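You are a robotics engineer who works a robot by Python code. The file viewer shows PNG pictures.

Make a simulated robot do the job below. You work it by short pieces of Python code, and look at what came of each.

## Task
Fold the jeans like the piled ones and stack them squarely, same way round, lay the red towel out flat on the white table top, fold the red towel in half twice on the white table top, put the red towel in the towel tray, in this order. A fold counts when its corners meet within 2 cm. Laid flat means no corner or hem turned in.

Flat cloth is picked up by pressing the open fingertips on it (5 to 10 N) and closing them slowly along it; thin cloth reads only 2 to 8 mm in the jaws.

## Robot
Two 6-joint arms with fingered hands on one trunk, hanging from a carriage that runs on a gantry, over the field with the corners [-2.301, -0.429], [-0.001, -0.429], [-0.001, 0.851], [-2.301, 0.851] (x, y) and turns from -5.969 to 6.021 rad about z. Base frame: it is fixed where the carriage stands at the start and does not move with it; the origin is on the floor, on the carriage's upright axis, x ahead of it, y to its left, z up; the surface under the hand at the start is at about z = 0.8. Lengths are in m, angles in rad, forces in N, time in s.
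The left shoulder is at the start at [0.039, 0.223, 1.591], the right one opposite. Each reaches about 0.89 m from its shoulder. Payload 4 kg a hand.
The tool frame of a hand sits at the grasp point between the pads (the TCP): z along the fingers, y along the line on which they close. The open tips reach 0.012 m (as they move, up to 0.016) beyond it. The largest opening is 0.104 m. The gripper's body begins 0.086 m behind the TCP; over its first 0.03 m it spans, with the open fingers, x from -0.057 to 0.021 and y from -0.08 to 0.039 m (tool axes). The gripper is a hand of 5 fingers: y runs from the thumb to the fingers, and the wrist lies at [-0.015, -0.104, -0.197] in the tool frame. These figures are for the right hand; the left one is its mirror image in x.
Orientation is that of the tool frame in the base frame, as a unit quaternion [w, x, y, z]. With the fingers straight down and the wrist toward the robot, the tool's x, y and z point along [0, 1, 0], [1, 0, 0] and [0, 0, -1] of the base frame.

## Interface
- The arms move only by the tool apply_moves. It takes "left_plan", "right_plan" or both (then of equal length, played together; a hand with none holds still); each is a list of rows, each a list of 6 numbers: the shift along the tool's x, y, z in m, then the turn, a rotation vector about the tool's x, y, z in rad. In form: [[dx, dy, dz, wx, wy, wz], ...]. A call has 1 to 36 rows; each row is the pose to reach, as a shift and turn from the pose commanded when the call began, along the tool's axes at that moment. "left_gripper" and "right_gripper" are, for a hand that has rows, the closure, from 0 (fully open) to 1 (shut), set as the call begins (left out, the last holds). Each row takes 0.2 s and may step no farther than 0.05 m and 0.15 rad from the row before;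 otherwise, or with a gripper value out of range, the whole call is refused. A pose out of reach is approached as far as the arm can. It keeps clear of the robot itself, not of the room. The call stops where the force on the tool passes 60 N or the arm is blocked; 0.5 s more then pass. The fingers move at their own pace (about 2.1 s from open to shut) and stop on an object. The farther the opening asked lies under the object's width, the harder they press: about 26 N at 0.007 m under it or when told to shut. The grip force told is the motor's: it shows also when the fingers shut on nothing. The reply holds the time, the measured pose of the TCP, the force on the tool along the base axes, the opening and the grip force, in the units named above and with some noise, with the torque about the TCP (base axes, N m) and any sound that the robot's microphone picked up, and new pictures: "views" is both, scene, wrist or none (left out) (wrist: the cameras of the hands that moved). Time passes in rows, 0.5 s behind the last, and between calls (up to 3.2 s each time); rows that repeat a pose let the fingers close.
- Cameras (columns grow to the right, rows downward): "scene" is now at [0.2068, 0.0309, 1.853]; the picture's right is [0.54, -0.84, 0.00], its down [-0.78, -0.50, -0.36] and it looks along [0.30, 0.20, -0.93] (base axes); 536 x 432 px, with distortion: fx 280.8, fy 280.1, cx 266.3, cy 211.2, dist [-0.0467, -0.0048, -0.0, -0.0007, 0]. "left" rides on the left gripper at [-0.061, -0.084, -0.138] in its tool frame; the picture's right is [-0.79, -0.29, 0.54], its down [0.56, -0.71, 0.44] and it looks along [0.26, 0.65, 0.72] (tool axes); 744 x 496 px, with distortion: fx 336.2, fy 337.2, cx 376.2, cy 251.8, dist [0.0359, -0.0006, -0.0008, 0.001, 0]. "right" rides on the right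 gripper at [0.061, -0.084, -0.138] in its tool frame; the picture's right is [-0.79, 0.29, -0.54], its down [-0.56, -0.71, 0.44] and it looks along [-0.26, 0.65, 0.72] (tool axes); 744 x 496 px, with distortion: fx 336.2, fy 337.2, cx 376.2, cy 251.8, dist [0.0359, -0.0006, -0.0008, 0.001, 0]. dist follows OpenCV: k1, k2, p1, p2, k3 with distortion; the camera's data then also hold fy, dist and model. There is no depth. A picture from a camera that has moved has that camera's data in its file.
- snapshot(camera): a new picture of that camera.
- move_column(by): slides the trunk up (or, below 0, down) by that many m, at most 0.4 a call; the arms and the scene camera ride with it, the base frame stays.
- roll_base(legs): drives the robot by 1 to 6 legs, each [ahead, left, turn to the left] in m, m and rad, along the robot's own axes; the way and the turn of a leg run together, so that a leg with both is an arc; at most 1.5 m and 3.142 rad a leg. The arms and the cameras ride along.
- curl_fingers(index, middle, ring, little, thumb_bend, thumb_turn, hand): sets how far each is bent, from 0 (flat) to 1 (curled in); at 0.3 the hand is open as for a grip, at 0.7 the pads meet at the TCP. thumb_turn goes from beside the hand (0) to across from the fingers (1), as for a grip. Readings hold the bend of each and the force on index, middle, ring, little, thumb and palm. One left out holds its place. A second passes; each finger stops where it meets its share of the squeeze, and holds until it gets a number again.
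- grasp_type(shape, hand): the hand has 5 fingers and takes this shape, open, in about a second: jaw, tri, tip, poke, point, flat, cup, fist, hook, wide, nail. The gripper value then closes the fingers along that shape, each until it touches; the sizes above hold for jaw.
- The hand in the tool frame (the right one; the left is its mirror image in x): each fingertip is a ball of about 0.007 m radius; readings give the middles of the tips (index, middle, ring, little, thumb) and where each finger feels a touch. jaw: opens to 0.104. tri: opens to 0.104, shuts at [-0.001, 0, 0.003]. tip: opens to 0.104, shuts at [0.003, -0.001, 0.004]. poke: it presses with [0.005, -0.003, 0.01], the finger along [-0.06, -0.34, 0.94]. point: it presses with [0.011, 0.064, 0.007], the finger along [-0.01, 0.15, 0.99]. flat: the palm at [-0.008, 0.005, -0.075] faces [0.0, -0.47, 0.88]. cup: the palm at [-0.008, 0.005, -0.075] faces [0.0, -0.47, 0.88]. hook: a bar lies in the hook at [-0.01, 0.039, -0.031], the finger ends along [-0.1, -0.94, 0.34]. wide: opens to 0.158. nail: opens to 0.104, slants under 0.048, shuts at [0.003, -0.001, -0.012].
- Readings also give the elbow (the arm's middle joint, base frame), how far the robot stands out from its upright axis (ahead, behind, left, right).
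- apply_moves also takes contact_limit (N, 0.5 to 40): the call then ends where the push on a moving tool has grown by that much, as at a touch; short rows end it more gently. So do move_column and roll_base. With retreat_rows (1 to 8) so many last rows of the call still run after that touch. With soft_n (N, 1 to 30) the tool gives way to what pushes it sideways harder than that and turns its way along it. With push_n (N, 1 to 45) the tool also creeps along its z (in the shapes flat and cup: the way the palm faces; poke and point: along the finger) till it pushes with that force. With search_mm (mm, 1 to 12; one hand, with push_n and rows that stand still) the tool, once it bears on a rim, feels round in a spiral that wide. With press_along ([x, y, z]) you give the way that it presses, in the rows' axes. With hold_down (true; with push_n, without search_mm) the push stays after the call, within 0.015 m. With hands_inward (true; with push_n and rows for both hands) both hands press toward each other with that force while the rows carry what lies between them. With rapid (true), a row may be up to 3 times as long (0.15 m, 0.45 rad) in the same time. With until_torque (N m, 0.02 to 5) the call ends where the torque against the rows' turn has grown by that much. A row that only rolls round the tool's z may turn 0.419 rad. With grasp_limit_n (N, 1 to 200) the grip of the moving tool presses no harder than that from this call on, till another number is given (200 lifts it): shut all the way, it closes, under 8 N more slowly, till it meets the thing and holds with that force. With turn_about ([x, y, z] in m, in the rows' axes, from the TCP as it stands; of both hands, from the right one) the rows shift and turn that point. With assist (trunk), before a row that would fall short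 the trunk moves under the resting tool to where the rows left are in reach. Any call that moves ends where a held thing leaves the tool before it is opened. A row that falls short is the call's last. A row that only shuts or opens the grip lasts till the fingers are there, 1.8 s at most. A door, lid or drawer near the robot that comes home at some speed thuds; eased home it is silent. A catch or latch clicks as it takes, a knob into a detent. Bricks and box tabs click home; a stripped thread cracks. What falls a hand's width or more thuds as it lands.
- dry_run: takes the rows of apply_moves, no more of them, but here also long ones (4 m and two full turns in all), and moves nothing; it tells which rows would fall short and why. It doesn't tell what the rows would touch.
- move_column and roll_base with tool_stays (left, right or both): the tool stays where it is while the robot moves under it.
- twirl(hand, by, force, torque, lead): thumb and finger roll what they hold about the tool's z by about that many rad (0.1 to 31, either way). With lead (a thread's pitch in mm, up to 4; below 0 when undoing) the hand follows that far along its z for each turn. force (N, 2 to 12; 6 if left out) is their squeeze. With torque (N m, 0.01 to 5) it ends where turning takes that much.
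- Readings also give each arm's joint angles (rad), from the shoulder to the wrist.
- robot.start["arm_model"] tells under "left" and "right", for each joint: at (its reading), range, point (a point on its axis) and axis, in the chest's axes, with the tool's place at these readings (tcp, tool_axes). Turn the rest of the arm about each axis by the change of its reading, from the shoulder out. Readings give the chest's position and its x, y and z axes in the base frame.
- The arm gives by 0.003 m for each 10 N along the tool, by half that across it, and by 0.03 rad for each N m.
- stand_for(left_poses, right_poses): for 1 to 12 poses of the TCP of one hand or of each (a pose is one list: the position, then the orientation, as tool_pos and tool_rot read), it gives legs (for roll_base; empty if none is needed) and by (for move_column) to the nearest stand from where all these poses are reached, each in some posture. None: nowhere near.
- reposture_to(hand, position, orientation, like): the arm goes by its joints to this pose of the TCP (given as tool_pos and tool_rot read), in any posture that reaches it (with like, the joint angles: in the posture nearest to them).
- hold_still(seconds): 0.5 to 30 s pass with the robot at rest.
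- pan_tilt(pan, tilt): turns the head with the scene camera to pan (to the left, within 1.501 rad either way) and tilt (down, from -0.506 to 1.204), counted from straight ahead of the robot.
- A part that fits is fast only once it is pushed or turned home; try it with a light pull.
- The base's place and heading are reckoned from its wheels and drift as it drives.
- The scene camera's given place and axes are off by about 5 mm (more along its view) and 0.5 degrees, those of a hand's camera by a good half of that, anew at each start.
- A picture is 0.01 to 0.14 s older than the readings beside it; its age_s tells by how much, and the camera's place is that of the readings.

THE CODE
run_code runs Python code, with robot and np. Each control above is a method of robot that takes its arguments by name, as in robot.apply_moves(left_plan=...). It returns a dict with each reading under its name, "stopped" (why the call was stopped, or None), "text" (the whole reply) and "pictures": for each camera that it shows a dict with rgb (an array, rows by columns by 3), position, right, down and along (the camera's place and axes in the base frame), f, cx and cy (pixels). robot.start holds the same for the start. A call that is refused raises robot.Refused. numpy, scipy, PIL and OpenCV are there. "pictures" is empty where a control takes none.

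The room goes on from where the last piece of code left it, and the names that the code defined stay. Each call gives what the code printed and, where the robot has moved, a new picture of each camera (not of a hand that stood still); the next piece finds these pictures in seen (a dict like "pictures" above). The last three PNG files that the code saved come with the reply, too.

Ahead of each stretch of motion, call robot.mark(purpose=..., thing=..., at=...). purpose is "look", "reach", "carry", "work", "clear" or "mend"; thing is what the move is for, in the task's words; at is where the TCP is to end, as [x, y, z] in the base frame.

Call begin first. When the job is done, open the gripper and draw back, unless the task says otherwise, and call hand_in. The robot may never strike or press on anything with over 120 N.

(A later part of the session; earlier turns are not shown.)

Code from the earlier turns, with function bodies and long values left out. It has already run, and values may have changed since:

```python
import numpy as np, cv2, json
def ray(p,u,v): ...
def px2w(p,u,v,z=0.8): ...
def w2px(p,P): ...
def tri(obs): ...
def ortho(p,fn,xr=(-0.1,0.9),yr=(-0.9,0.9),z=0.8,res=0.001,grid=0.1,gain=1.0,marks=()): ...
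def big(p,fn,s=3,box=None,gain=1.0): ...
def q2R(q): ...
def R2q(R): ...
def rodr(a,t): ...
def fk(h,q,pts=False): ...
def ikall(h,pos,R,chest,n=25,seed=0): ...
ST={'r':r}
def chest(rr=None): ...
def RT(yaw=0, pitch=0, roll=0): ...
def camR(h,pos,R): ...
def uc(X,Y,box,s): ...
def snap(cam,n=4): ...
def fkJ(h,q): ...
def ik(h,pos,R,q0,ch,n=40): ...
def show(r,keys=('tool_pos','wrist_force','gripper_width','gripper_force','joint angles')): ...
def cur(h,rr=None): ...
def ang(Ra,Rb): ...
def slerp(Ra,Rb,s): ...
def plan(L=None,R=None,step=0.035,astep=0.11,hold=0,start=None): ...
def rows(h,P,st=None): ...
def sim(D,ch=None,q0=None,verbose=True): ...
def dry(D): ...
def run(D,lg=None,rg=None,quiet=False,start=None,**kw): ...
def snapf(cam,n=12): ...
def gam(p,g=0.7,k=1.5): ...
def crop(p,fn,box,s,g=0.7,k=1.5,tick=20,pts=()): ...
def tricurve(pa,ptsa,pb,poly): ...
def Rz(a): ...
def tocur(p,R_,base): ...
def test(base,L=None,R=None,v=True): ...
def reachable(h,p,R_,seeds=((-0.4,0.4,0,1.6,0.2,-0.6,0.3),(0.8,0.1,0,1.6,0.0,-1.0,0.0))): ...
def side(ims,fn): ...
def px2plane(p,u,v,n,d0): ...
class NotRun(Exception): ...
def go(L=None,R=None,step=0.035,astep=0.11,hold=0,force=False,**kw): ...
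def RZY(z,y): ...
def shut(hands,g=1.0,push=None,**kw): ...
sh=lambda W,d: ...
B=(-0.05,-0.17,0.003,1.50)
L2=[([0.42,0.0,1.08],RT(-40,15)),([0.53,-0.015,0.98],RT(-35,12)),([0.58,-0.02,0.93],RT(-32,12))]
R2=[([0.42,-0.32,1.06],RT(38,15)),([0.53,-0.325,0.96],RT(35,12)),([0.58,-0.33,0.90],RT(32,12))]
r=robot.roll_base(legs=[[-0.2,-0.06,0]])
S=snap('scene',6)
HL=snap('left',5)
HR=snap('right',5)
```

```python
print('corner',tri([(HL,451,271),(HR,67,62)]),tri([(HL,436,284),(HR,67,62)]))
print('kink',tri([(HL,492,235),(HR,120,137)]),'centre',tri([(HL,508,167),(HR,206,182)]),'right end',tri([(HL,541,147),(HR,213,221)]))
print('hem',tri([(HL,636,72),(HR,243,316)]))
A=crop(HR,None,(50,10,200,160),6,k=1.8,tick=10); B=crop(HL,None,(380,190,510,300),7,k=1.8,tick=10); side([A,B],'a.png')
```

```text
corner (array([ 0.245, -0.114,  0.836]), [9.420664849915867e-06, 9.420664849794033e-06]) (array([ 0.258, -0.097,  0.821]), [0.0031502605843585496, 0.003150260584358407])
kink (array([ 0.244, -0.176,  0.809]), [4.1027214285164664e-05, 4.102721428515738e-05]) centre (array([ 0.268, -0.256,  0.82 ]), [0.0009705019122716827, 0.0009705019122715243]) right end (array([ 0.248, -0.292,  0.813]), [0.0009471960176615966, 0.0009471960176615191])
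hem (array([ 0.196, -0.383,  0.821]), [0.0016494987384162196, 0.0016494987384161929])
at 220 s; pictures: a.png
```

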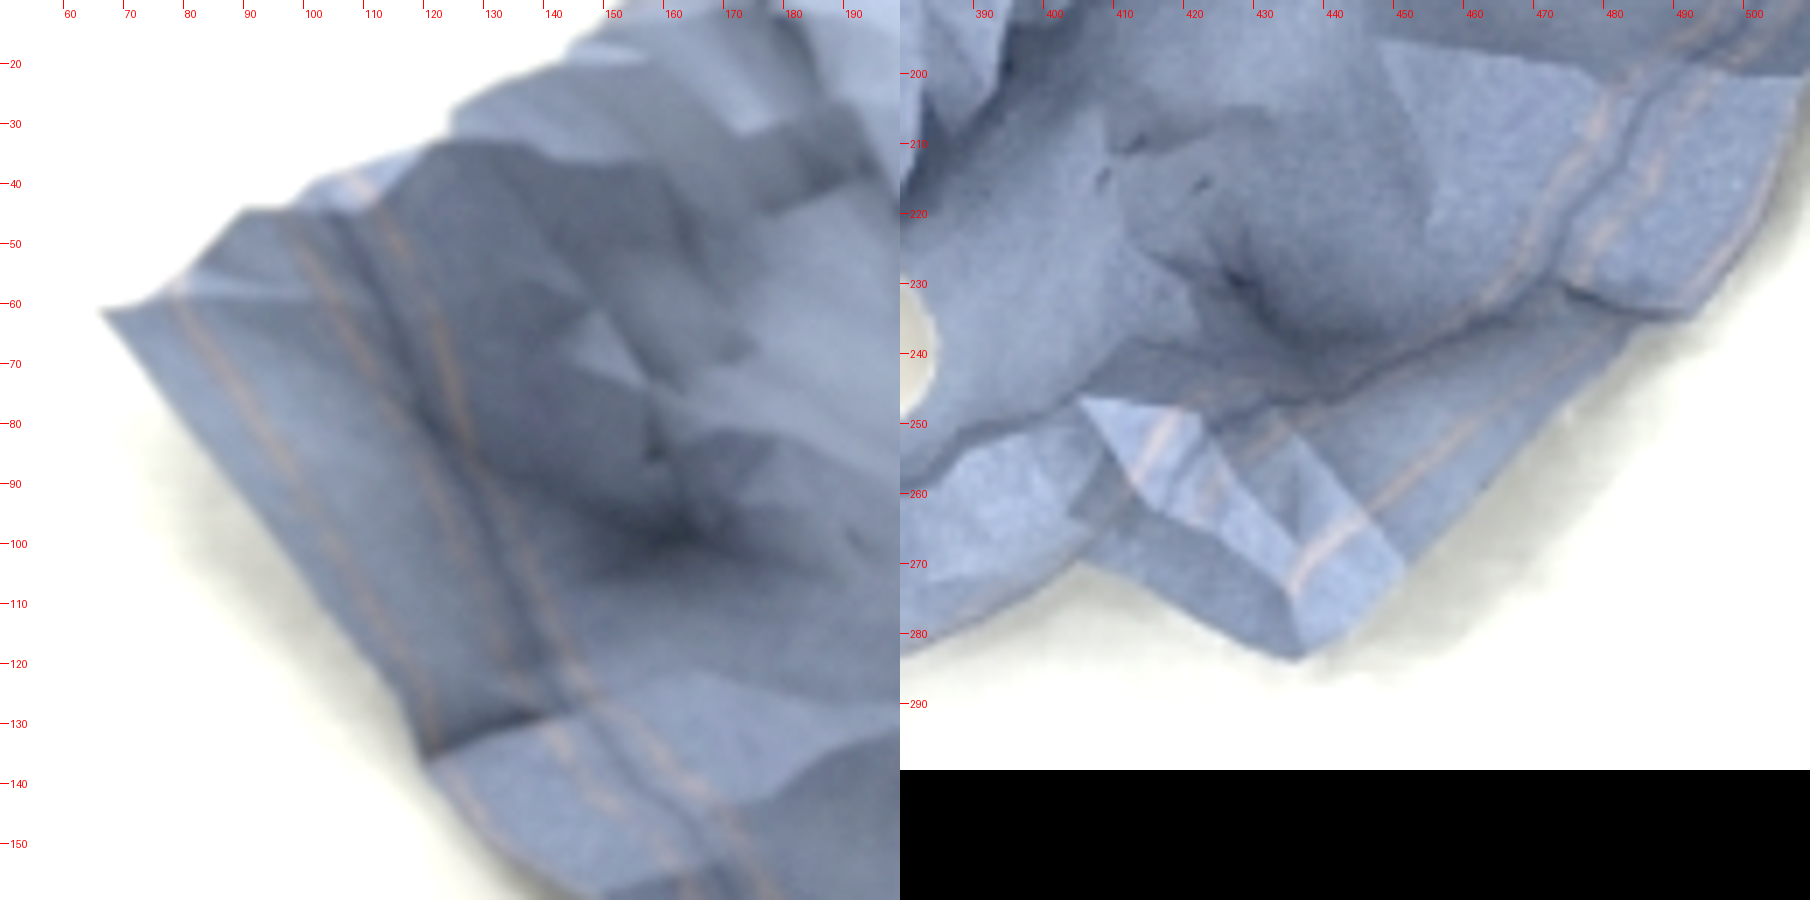

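```python
G=np.array([0.275,-0.120,0.829]); Rg=RT(-12,18)
B=(-0.2,-0.33,0.002,1.4994)
robot.mark(purpose="reach",thing="left waist corner of the jeans",at=G.tolist())
if test(B,L=[(G+[-0.03,0,0.07],Rg),(G-[0,0,0.01],Rg)]):
    r=robot.roll_base(legs=[[0.05,-0.105,0]]); ST['r']=r
    r=go(L=[(G+[-0.02,0,0.06],Rg),(G+[-0.008,0,0.018],Rg)],lg=0.28,step=0.025,quiet=True)
    r=go(L=[(G+[-0.002,0,-0.012],Rg)],step=0.01,contact_limit=4)
    r=shut(['left']); show(r)
```

```text
sim left n 5 maxdq 0.24 end [-0.02 -0.03  0.    1.2   0.59 -0.28 -0.73] min|q5| 0.28 bad []
   every row is in reach
t 225.5 stopped stopped in row 4 (left hand): the force on the tool changed by as much as was asked; the commanded pose now lies on the row's line, as far along as the tool got base [-0.2029, -0.3347, 0.002] chest z 1.4997
  left [[0.2714, -0.1202, 0.826], [-0.2, -0.3, 2.6], 0.0766, 0.0, [-0.044, -0.033, 0.0, 1.243, 0.552, -0.305, -0.682]]
  right [[0.2118, -0.5439, 0.9888], [-0.8, 0.6, 0.0], 0.0825, 0.1, [-0.22, -0.112, 0.0, 2.0, 0.101, -1.11, -0.333]]
  > left joints allow a turn about the tool's z of: [2.793, 0.0]
  > stopped in row 4 (left hand): the force on the tool changed by as much as was asked; the commanded pose now lies on the row's line, as far along as the tool got
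t 228.8 stopped None base [-0.203, -0.3347, 0.002] chest z 1.4998
  left [[0.2714, -0.1201, 0.8258], [0.8, 0.2, 0.0], 0.0002, 26.0, [-0.044, -0.033, 0.0, 1.243, 0.567, -0.3, -0.698]]
  right [[0.2117, -0.5439, 0.9888], [-0.3, -0.1, -0.5], 0.0825, 0.1, [-0.22, -0.112, 0.0, 2.0, 0.101, -1.11, -0.333]]
  > left joints allow a turn about the tool's z of: [2.793, 0.0]
at 229 s; pictures: scene, right, left
```

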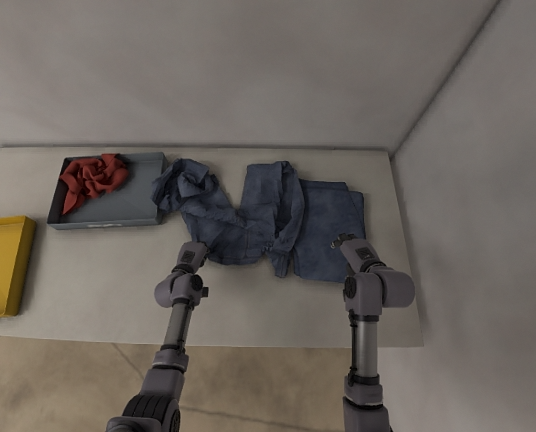

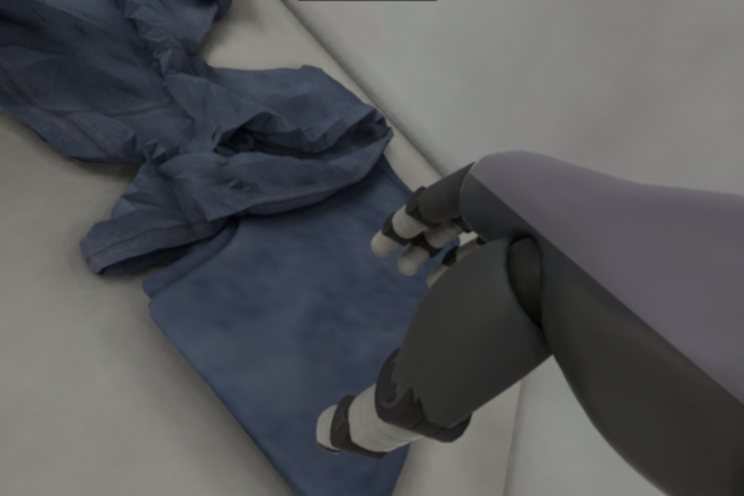

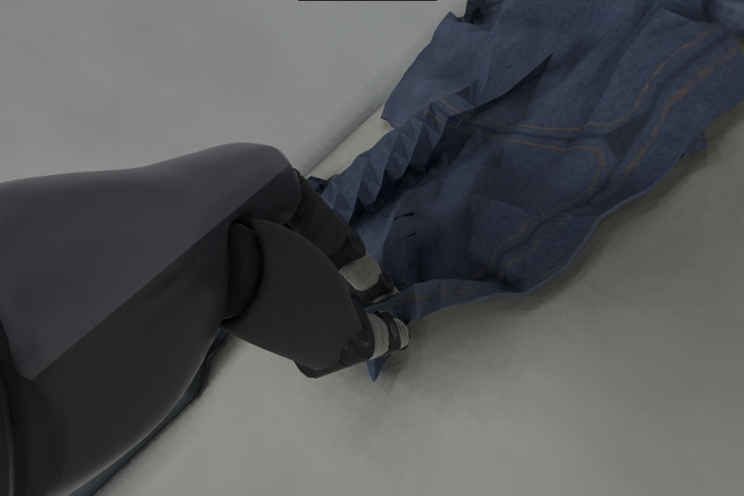

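```python
robot.mark(purpose="work",thing="jeans: hang them from the waist",at=[0.32,-0.13,1.85])
r=go(L=[([0.28,-0.12,0.92],RT(-16,15)),([0.31,-0.12,1.15],RT(-22,20))],step=0.025)
```

```text
t 232.2 stopped None base [-0.2029, -0.3347, 0.002] chest z 1.4998
  left [[0.3096, -0.1213, 1.1497], [0.9, -0.5, -2.8], 0.0002, 25.9, [0.045, 0.014, 0.0, 2.164, 0.344, -1.272, -0.311]]
  right [[0.2115, -0.544, 0.9888], [-0.1, -0.3, 0.4], 0.0825, 0.0, [-0.22, -0.112, 0.0, 2.0, 0.101, -1.11, -0.333]]
  > left joints allow a turn about the tool's z of: [1.571, -0.349]
at 232 s; pictures: scene, left
```

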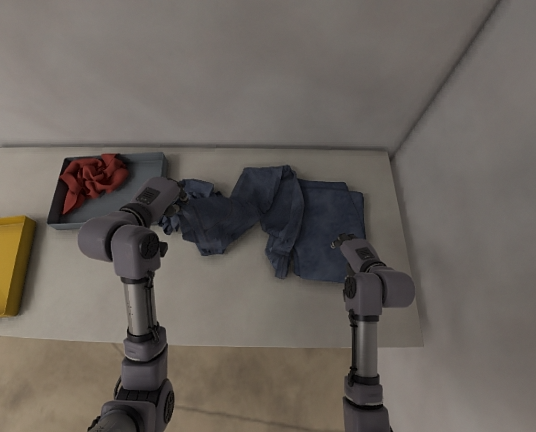

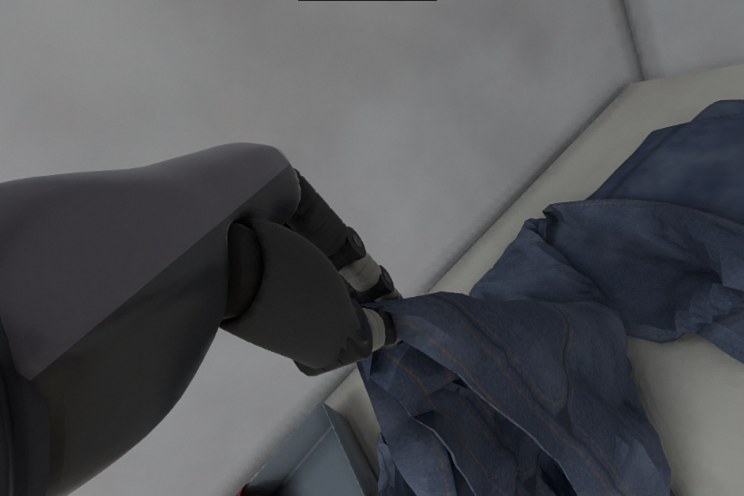

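```python
r=robot.move_column(by=0.115); ST['r']=r
r=robot.roll_base(legs=[[-0.17,0.12,0]],tool_stays='left'); ST['r']=r
r=go(L=[([0.31,-0.11,1.55],RT(-26,42)),([0.30,-0.10,1.87],RT(-28,62))],step=0.035)
r=robot.pan_tilt(pan=0.0,tilt=0.8); ST['r']=r
S=snap('scene',6); crop(S,'a.png',(110,0,350,360),3.4,k=1.9)
```

```text
t 242.0 stopped None base [-0.2704, -0.2836, 0.0] chest z 1.6143
  left [[0.2971, -0.1004, 1.8695], [1.0, -0.2, -6.3], 0.0002, 26.1, [1.307, 0.087, 0.0, 2.025, 0.56, -1.567, 0.122]]
  right [[0.1408, -0.4968, 1.1044], [-0.1, 0.3, 0.0], 0.0825, 0.0, [-0.22, -0.112, 0.0, 2.0, 0.101, -1.11, -0.333]]
  > left joints allow a turn about the tool's z of: [1.571, -1.571]
at 243 s; pictures: scene, right, left, a.png
```

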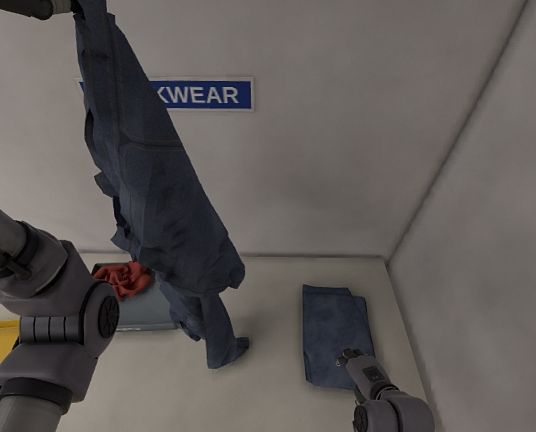

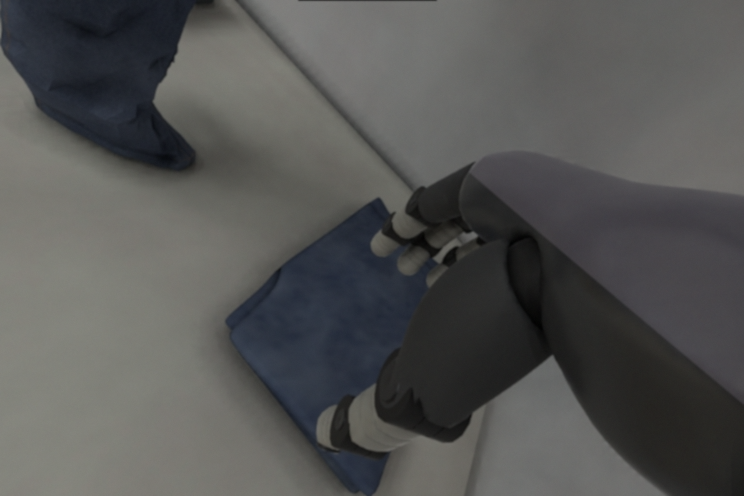

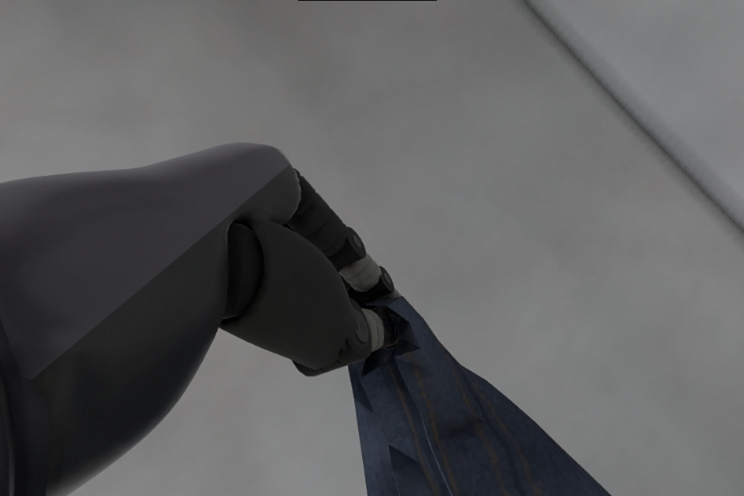

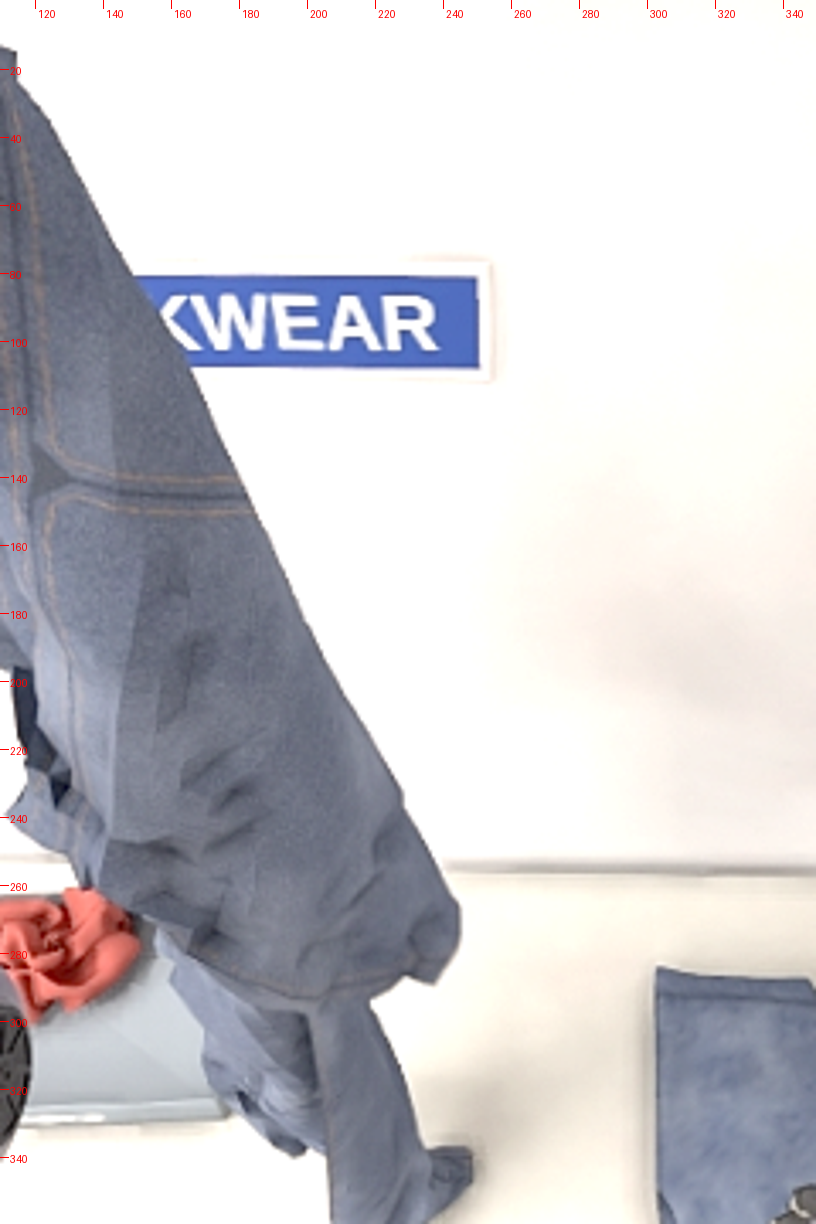

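```python
S=snap('scene',10); crop(S,'a.png',(60,90,260,310),6,k=2.0,tick=10)
for uv in ((122,140),(112,240),(128,252),(95,180),(245,270),(200,294)):
    print(uv,[px2plane(S,*uv,[1,0,0],x) for x in (0.2,0.25,0.3)])
```

```text
(122, 140) [array([ 0.2  , -0.147,  1.766]), array([ 0.25 , -0.118,  1.735]), array([ 0.3  , -0.088,  1.705])]
(112, 240) [array([ 0.2  , -0.078,  1.615]), array([ 0.25 , -0.033,  1.551]), array([0.3  , 0.013, 1.487])]
(128, 252) [array([ 0.2  , -0.09 ,  1.588]), array([ 0.25 , -0.047,  1.519]), array([ 0.3  , -0.005,  1.449])]
(95, 180) [array([ 0.2  , -0.1  ,  1.718]), array([ 0.25 , -0.06 ,  1.677]), array([ 0.3  , -0.02 ,  1.635])]
(245, 270) [array([ 0.2  , -0.25 ,  1.545]), array([ 0.25 , -0.243,  1.465]), array([ 0.3  , -0.236,  1.386])]
(200, 294) [array([ 0.2  , -0.17 ,  1.469]), array([ 0.25 , -0.145,  1.373]), array([ 0.3  , -0.12 ,  1.277])]
at 247 s; pictures: a.png
```

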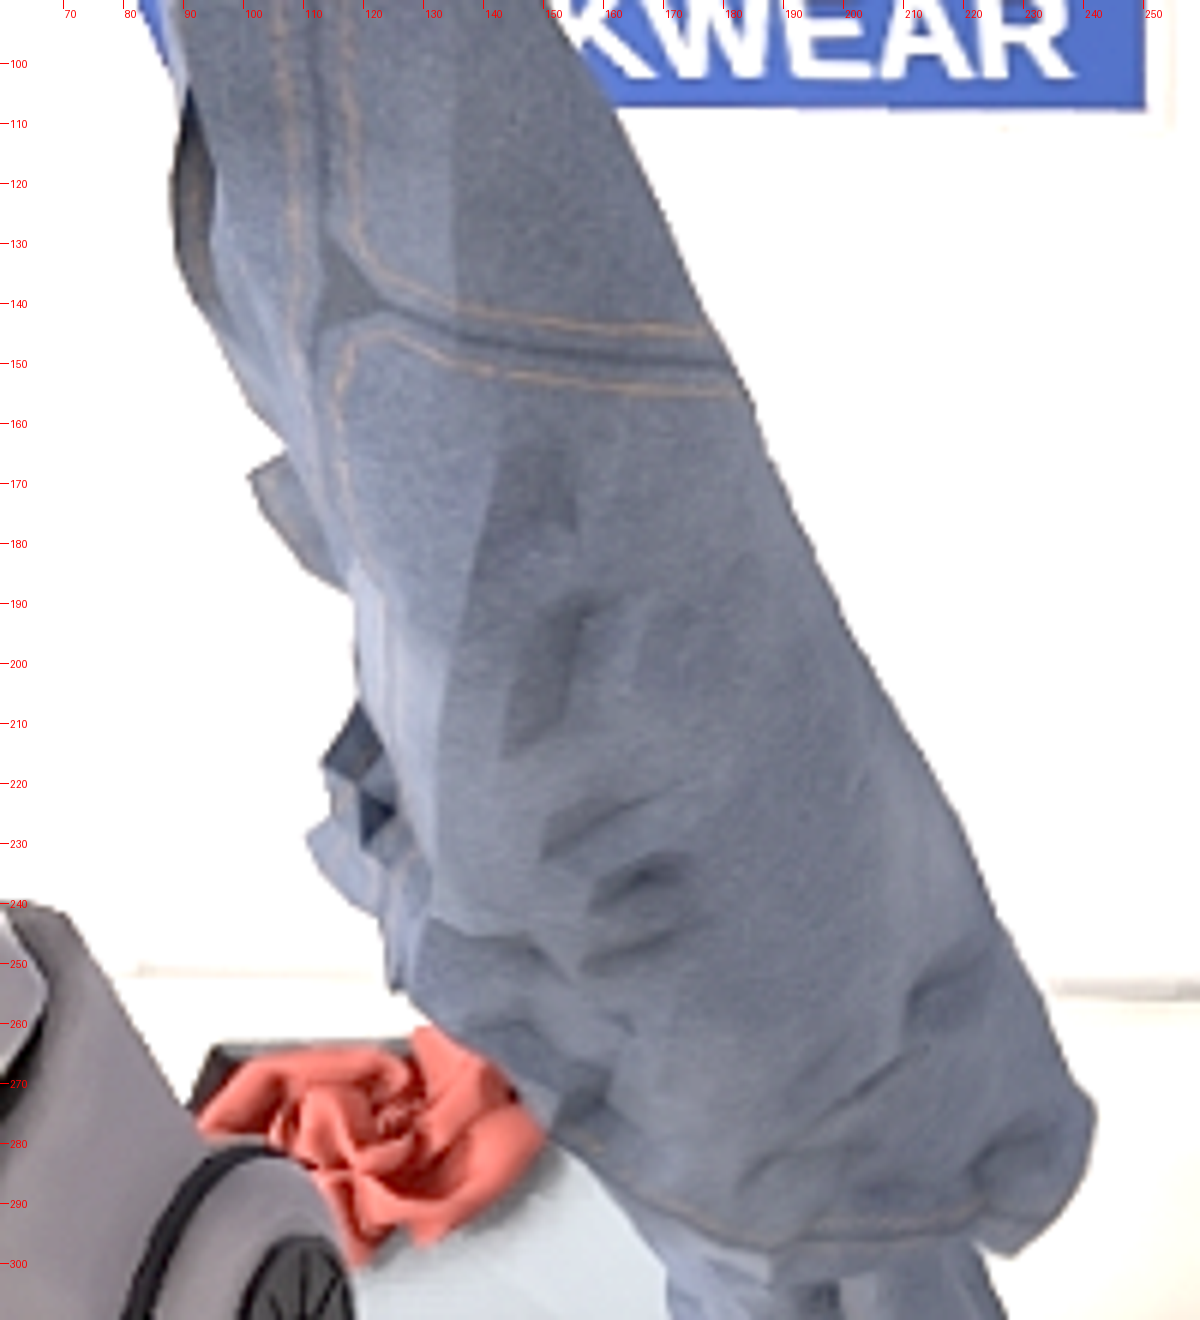

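```python
r=robot.roll_base(legs=[[-0.55,0.1,0]]); ST['r']=r
b=r['robot x, y, heading']; print(b)
for yaw in (20,35,50):
  for rel in ([0.62,0.26,-0.1],[0.6,0.3,-0.2],[0.66,0.3,0.0]):
    for pit in (15,30):
        p=np.array([b[0],b[1],1.614])+rel
        D=plan(L=[(p,RT(yaw,pit))]); ok,q=sim(D,verbose=False); 
        if ok: print(yaw,rel,pit,q['left'].round(2),dry(D)[:30])
S=snap('scene',3)
```

```text
[-0.8153, -0.1853, 0.004]
20 [0.62, 0.26, -0.1] 15 [ 0.86 -0.2   0.    1.78 -0.48 -1.74  0.13] every row is in reach
left fin
20 [0.62, 0.26, -0.1] 30 [ 0.69 -0.28  0.    1.92 -0.57 -1.43  0.09] every row is in reach
left fin
20 [0.6, 0.3, -0.2] 15 [ 0.58 -0.08  0.    1.89 -0.34 -1.59  0.19] every row is in reach
left fin
20 [0.6, 0.3, -0.2] 30 [ 0.42 -0.13  0.    1.99 -0.44 -1.25  0.19] every row is in reach
left fin
20 [0.66, 0.3, 0.0] 15 [ 1.16 -0.05  0.    1.52 -0.33 -1.8   0.16] every row is in reach
left fin
20 [0.66, 0.3, 0.0] 30 [ 1.   -0.1   0.    1.72 -0.42 -1.57  0.12] every row is in reach
left fin
35 [0.62, 0.26, -0.1] 15 [ 0.87 -0.27  0.    1.66 -0.75 -1.7   0.31] every row is in reach
left fin
35 [0.62, 0.26, -0.1] 30 [ 0.71 -0.37  0.    1.77 -0.91 -1.37  0.31] left hand would fall short: ro
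35 [0.6, 0.3, -0.2] 15 [ 0.61 -0.18  0.    1.78 -0.64 -1.56  0.37] every row is in reach
left fin
35 [0.6, 0.3, -0.2] 30 [ 0.45 -0.25  0.    1.85 -0.81 -1.22  0.41] left hand would fall short: ro
35 [0.66, 0.3, 0.0] 15 [ 1.18 -0.13  0.    1.41 -0.6  -1.77  0.33] every row is in reach
left fin
35 [0.66, 0.3, 0.0] 30 [ 1.03 -0.2   0.    1.58 -0.75 -1.52  0.29] every row is in reach
left fin
50 [0.62, 0.26, -0.1] 15 [ 0.91 -0.31  0.    1.51 -0.96 -1.71  0.54] every row is in reach
left fin
50 [0.6, 0.3, -0.2] 15 [ 0.66 -0.23  0.    1.64 -0.87 -1.59  0.6 ] every row is in reach
left fin
50 [0.6, 0.3, -0.2] 30 [ 0.51 -0.3   0.    1.68 -1.11 -1.28  0.68] left hand would fall short: ro
50 [0.66, 0.3, 0.0] 15 [ 1.22 -0.17  0.    1.25 -0.81 -1.78  0.54] every row is in reach
left fin
50 [0.66, 0.3, 0.0] 30 [ 1.07 -0.24  0.    1.39 -1.02 -1.54  0.53] every row is in reach
left fin
at 253 s; pictures: scene, right, left
```

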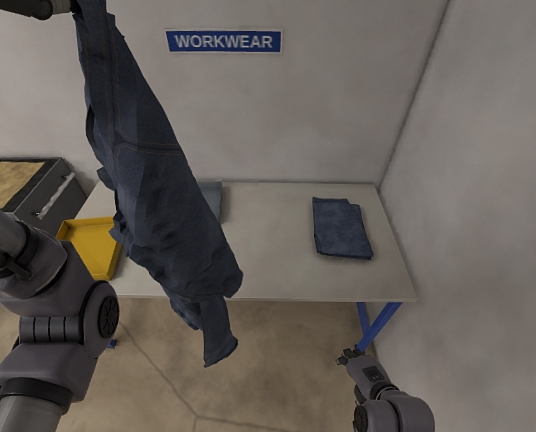

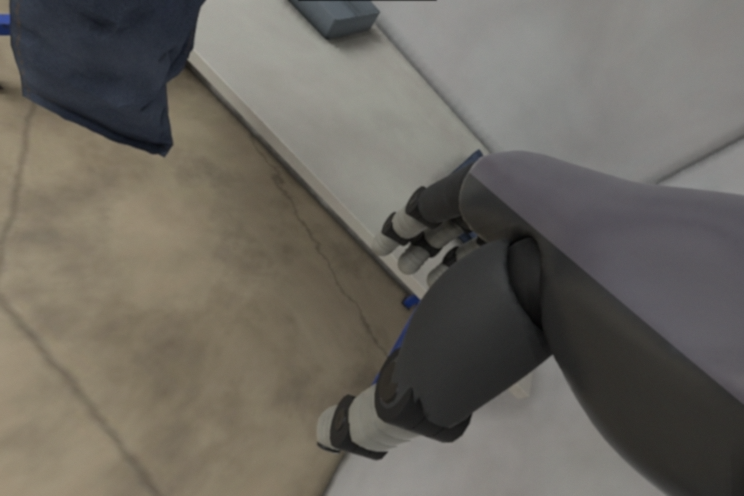

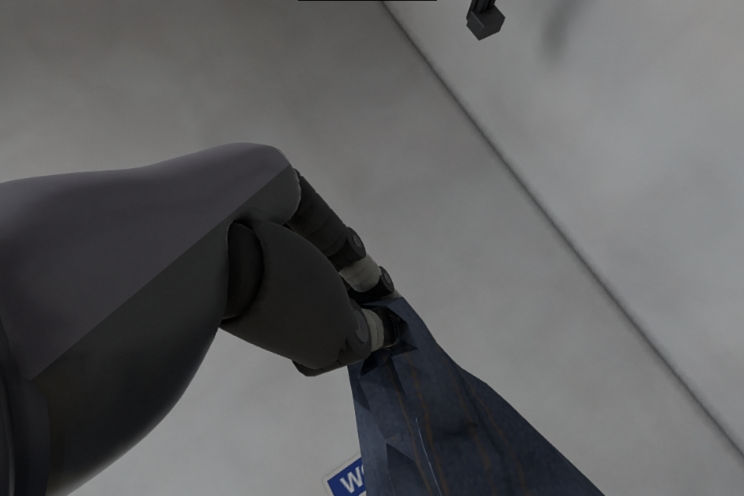

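```python
o=np.array([b[0],b[1],1.614])
robot.mark(purpose="work",thing="jeans: turn the free waist corner to the front",at=(o+[0.61,0.26,-0.12]).tolist())
r=go(L=[(o+[0.61,0.26,-0.12],RT(38,12))],step=0.03,astep=0.08,hold=3)
r=robot.pan_tilt(pan=0.2,tilt=1.1); ST['r']=r
S=snap('scene',6); crop(S,'a.png',(130,80,330,340),4.5,k=2.0)
```

```text
t 256.8 stopped None base [-0.8148, -0.191, 0.003] chest z 1.6153
  left [[-0.2041, 0.0728, 1.4938], [-1.3, 0.5, -5.8], 0.0002, 26.4, [0.841, -0.283, 0.0, 1.665, -0.773, -1.726, 0.363]]
  right [[-0.4053, -0.3997, 1.104], [-0.3, -0.1, 0.8], 0.0825, 0.1, [-0.22, -0.112, 0.0, 2.0, 0.101, -1.11, -0.333]]
  > left joints allow a turn about the tool's z of: [1.396, -0.873]
at 258 s; pictures: scene, left, a.png
```

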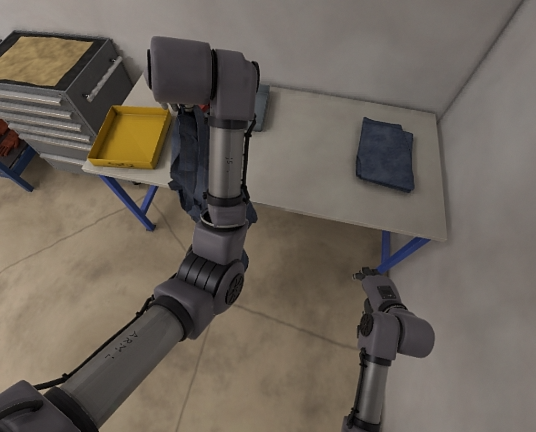

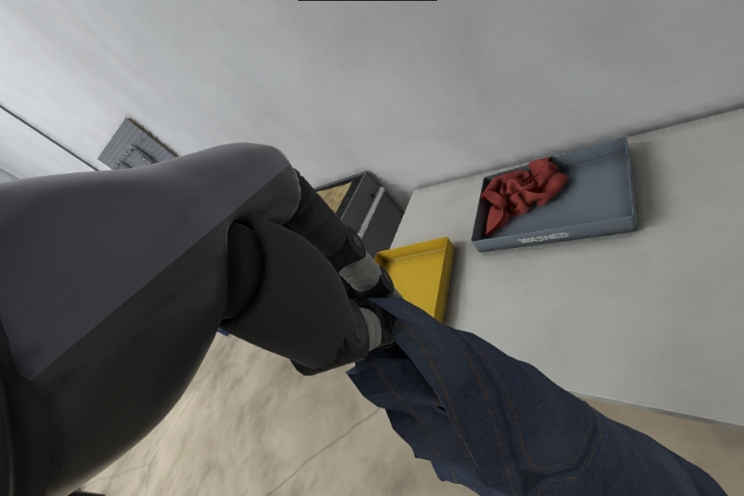

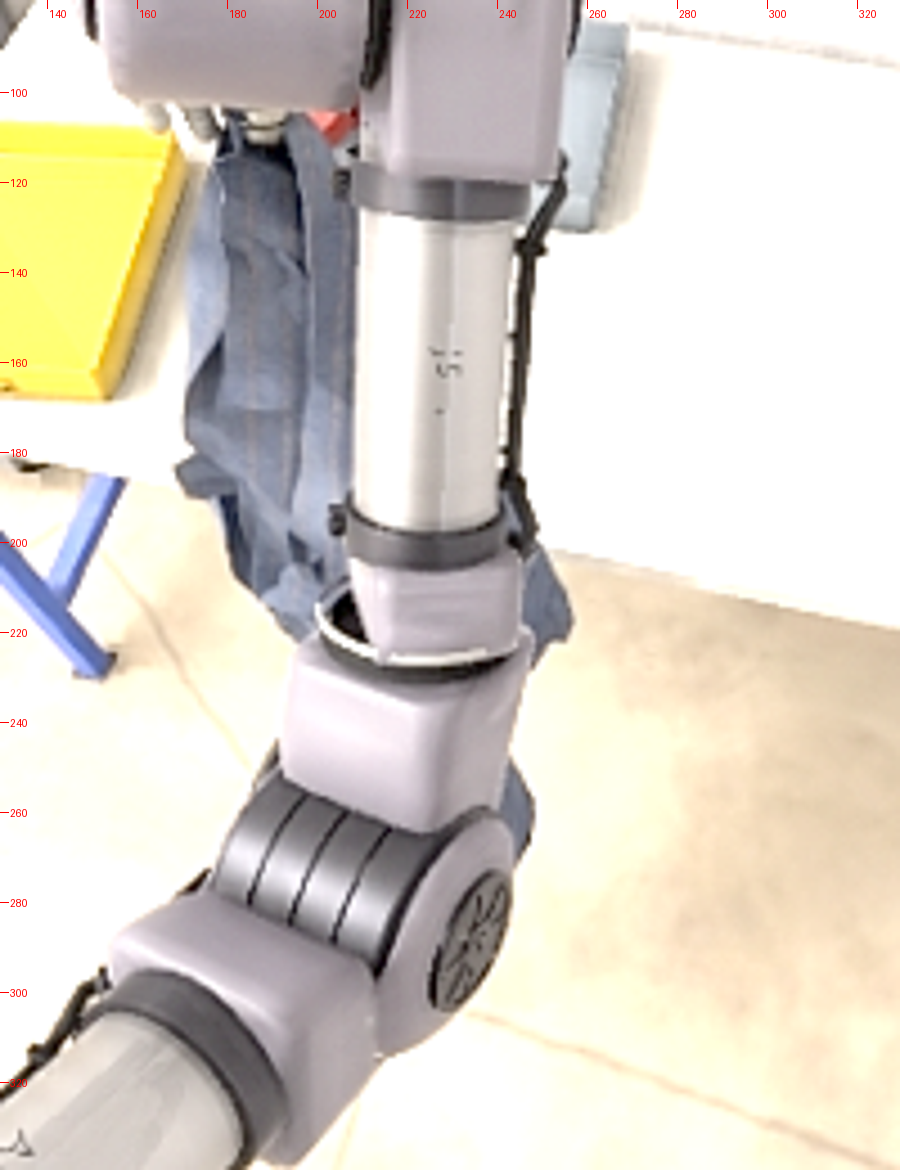

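```python
b=ST['r']['robot x, y, heading']; o=np.array([b[0],b[1],1.615])
robot.mark(purpose="work",thing="jeans: lay the waistband out along the table",at=[0.14,0.32,0.9])
r=go(L=[(o+[0.62,0.2,0.08],RT(5,32)),(o+[0.62,0.16,0.29],RT(-15,55))],step=0.035,quiet=True)
r=robot.roll_base(legs=[[-0.33-b[0],-0.42-b[1],0]]); show(r)
b=ST['r']['robot x, y, heading']; o=np.array([b[0],b[1],1.615])
r=go(L=[(o+[0.62,0.16,-0.12],RT(-15,28))],step=0.035,quiet=True)
r=robot.roll_base(legs=[[0,0.3,0]]); ST['r']=r
b=ST['r']['robot x, y, heading']; o=np.array([b[0],b[1],1.615])
r=go(L=[(o+[0.53,0.24,-0.42],RT(-15,15))],step=0.03,quiet=True)
r=robot.roll_base(legs=[[0,0.22,0]]); ST['r']=r
b=ST['r']['robot x, y, heading']; o=np.array([b[0],b[1],1.615])
r=go(L=[(o+[0.48,0.25,-0.62],RT(-15,10))],step=0.03)
S=snap('scene',5); HR=snap('right',5); ortho(S,'a.png',xr=(-0.05,0.6),yr=(-0.5,0.45),z=0.83,res=0.0007,gain=2.0)
```

```text
t 264.5 stopped None base [-0.3289, -0.4125, 0.003] chest z 1.6152
  left [[0.2928, -0.2582, 1.9046], [0.3, -0.8, -6.5], 0.0002, 26.0, [1.508, -0.171, 0.0, 1.674, 0.096, -1.583, -0.009]]
  right [[0.0797, -0.6261, 1.1044], [0.0, -0.1, 0.0], 0.0825, 0.1, [-0.22, -0.112, 0.0, 2.0, 0.101, -1.11, -0.333]]
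t 276.7 stopped None base [-0.3323, 0.1062, 0.008] chest z 1.6146
  left [[0.1448, 0.3557, 0.9961], [-0.6, 0.4, -0.3], 0.0002, 26.2, [-0.044, 0.035, 0.0, 1.459, 0.368, -0.642, -0.459]]
  right [[0.0797, -0.1047, 1.1046], [0.2, -0.2, -0.3], 0.0825, 0.0, [-0.22, -0.112, 0.0, 2.0, 0.101, -1.11, -0.333]]
  > left joints allow a turn about the tool's z of: [2.618, -1.222]
at 277 s; pictures: scene, right, left, a.png
```

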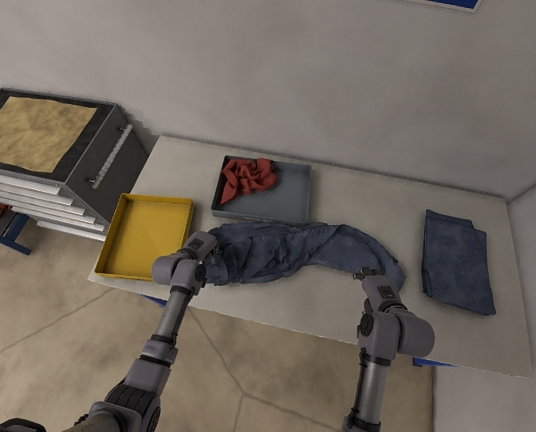

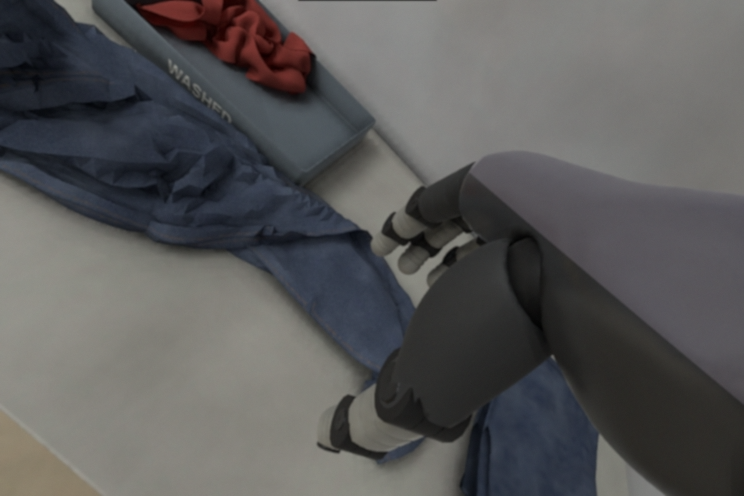

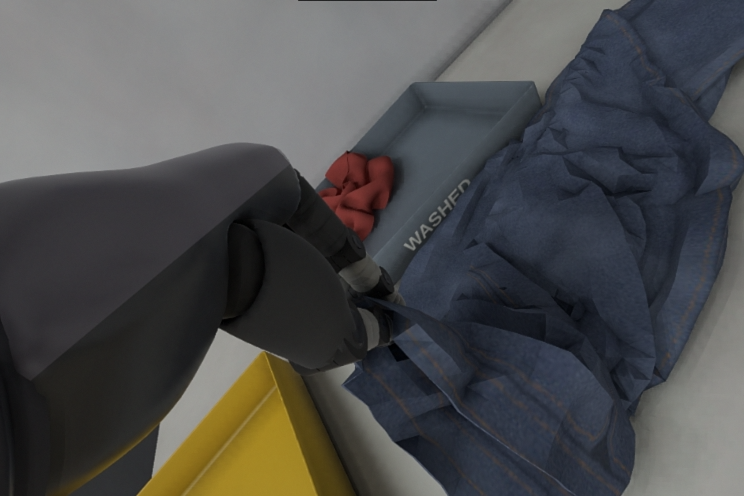

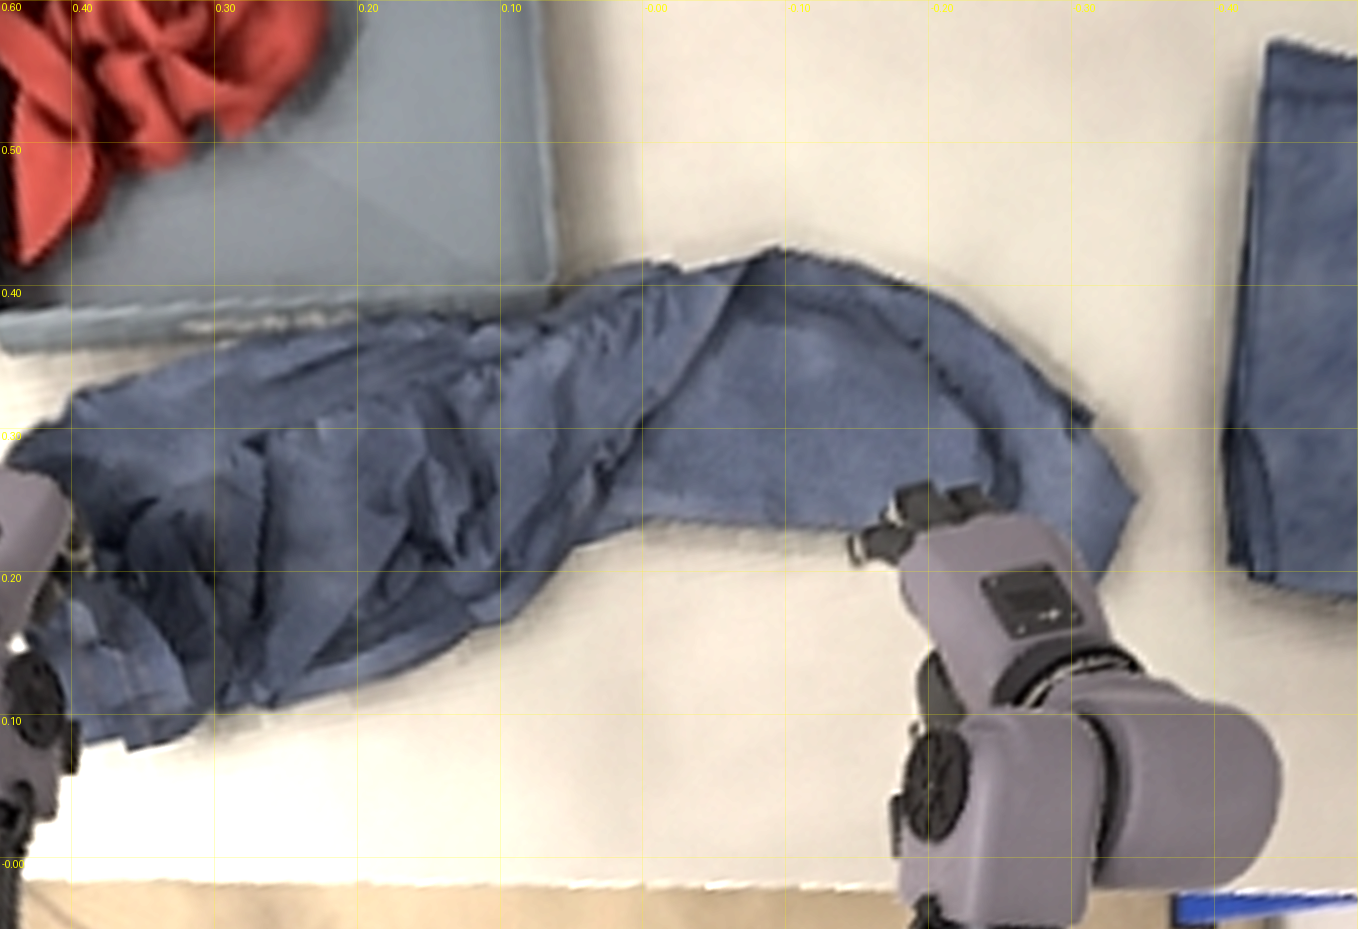

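```python
HL=snap('left',4); crop(HL,'b.png',(340,230,744,496),3,k=1.8)
robot.mark(purpose="work",thing="jeans: straighten the waistband",at=[0.2,0.55,1.08])
r=go(L=[([0.18,0.42,1.08],RT(-22,10)),([0.21,0.53,1.09],RT(-35,10))],step=0.025,quiet=True)
robot.mark(purpose="reach",thing="right waist corner of the jeans",at=[0.03,0.19,0.95])
r=robot.roll_base(legs=[[-0.03,0.27,0]],tool_stays='left'); show(r)
r=go(R=[([0.03,0.2,0.97],RT(32,10))])
S=snap('scene',5); HR=snap('right',5); crop(HR,'a.png',(60,40,460,380),3.4,k=1.8)
```

```text
t 285.7 stopped None base [-0.3668, 0.3837, 0.005] chest z 1.6143
  left [[0.2098, 0.533, 1.0894], [0.3, -2.4, -1.6], 0.0002, 25.7, [0.26, -0.086, 0.0, 1.424, 0.424, -1.019, -0.716]]
  right [[0.0481, 0.1673, 1.1048], [-0.1, -0.2, 0.6], 0.0825, 0.0, [-0.22, -0.112, 0.0, 2.0, 0.101, -1.11, -0.333]]
t 287.7 stopped None base [-0.3668, 0.3837, 0.005] chest z 1.6143
  left [[0.2098, 0.5332, 1.0895], [0.6, -0.8, -2.7], 0.0002, 25.9, [0.26, -0.086, 0.0, 1.424, 0.424, -1.019, -0.717]]
  right [[0.0301, 0.1995, 0.9707], [0.3, 0.3, 0.1], 0.0825, 0.1, [-0.216, -0.021, 0.0, 1.592, 0.592, -0.735, -0.885]]
  > right joints allow a turn about the tool's z of: [0.524, -2.443]
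at 288 s; pictures: scene, right, left, b.png, a.png
```

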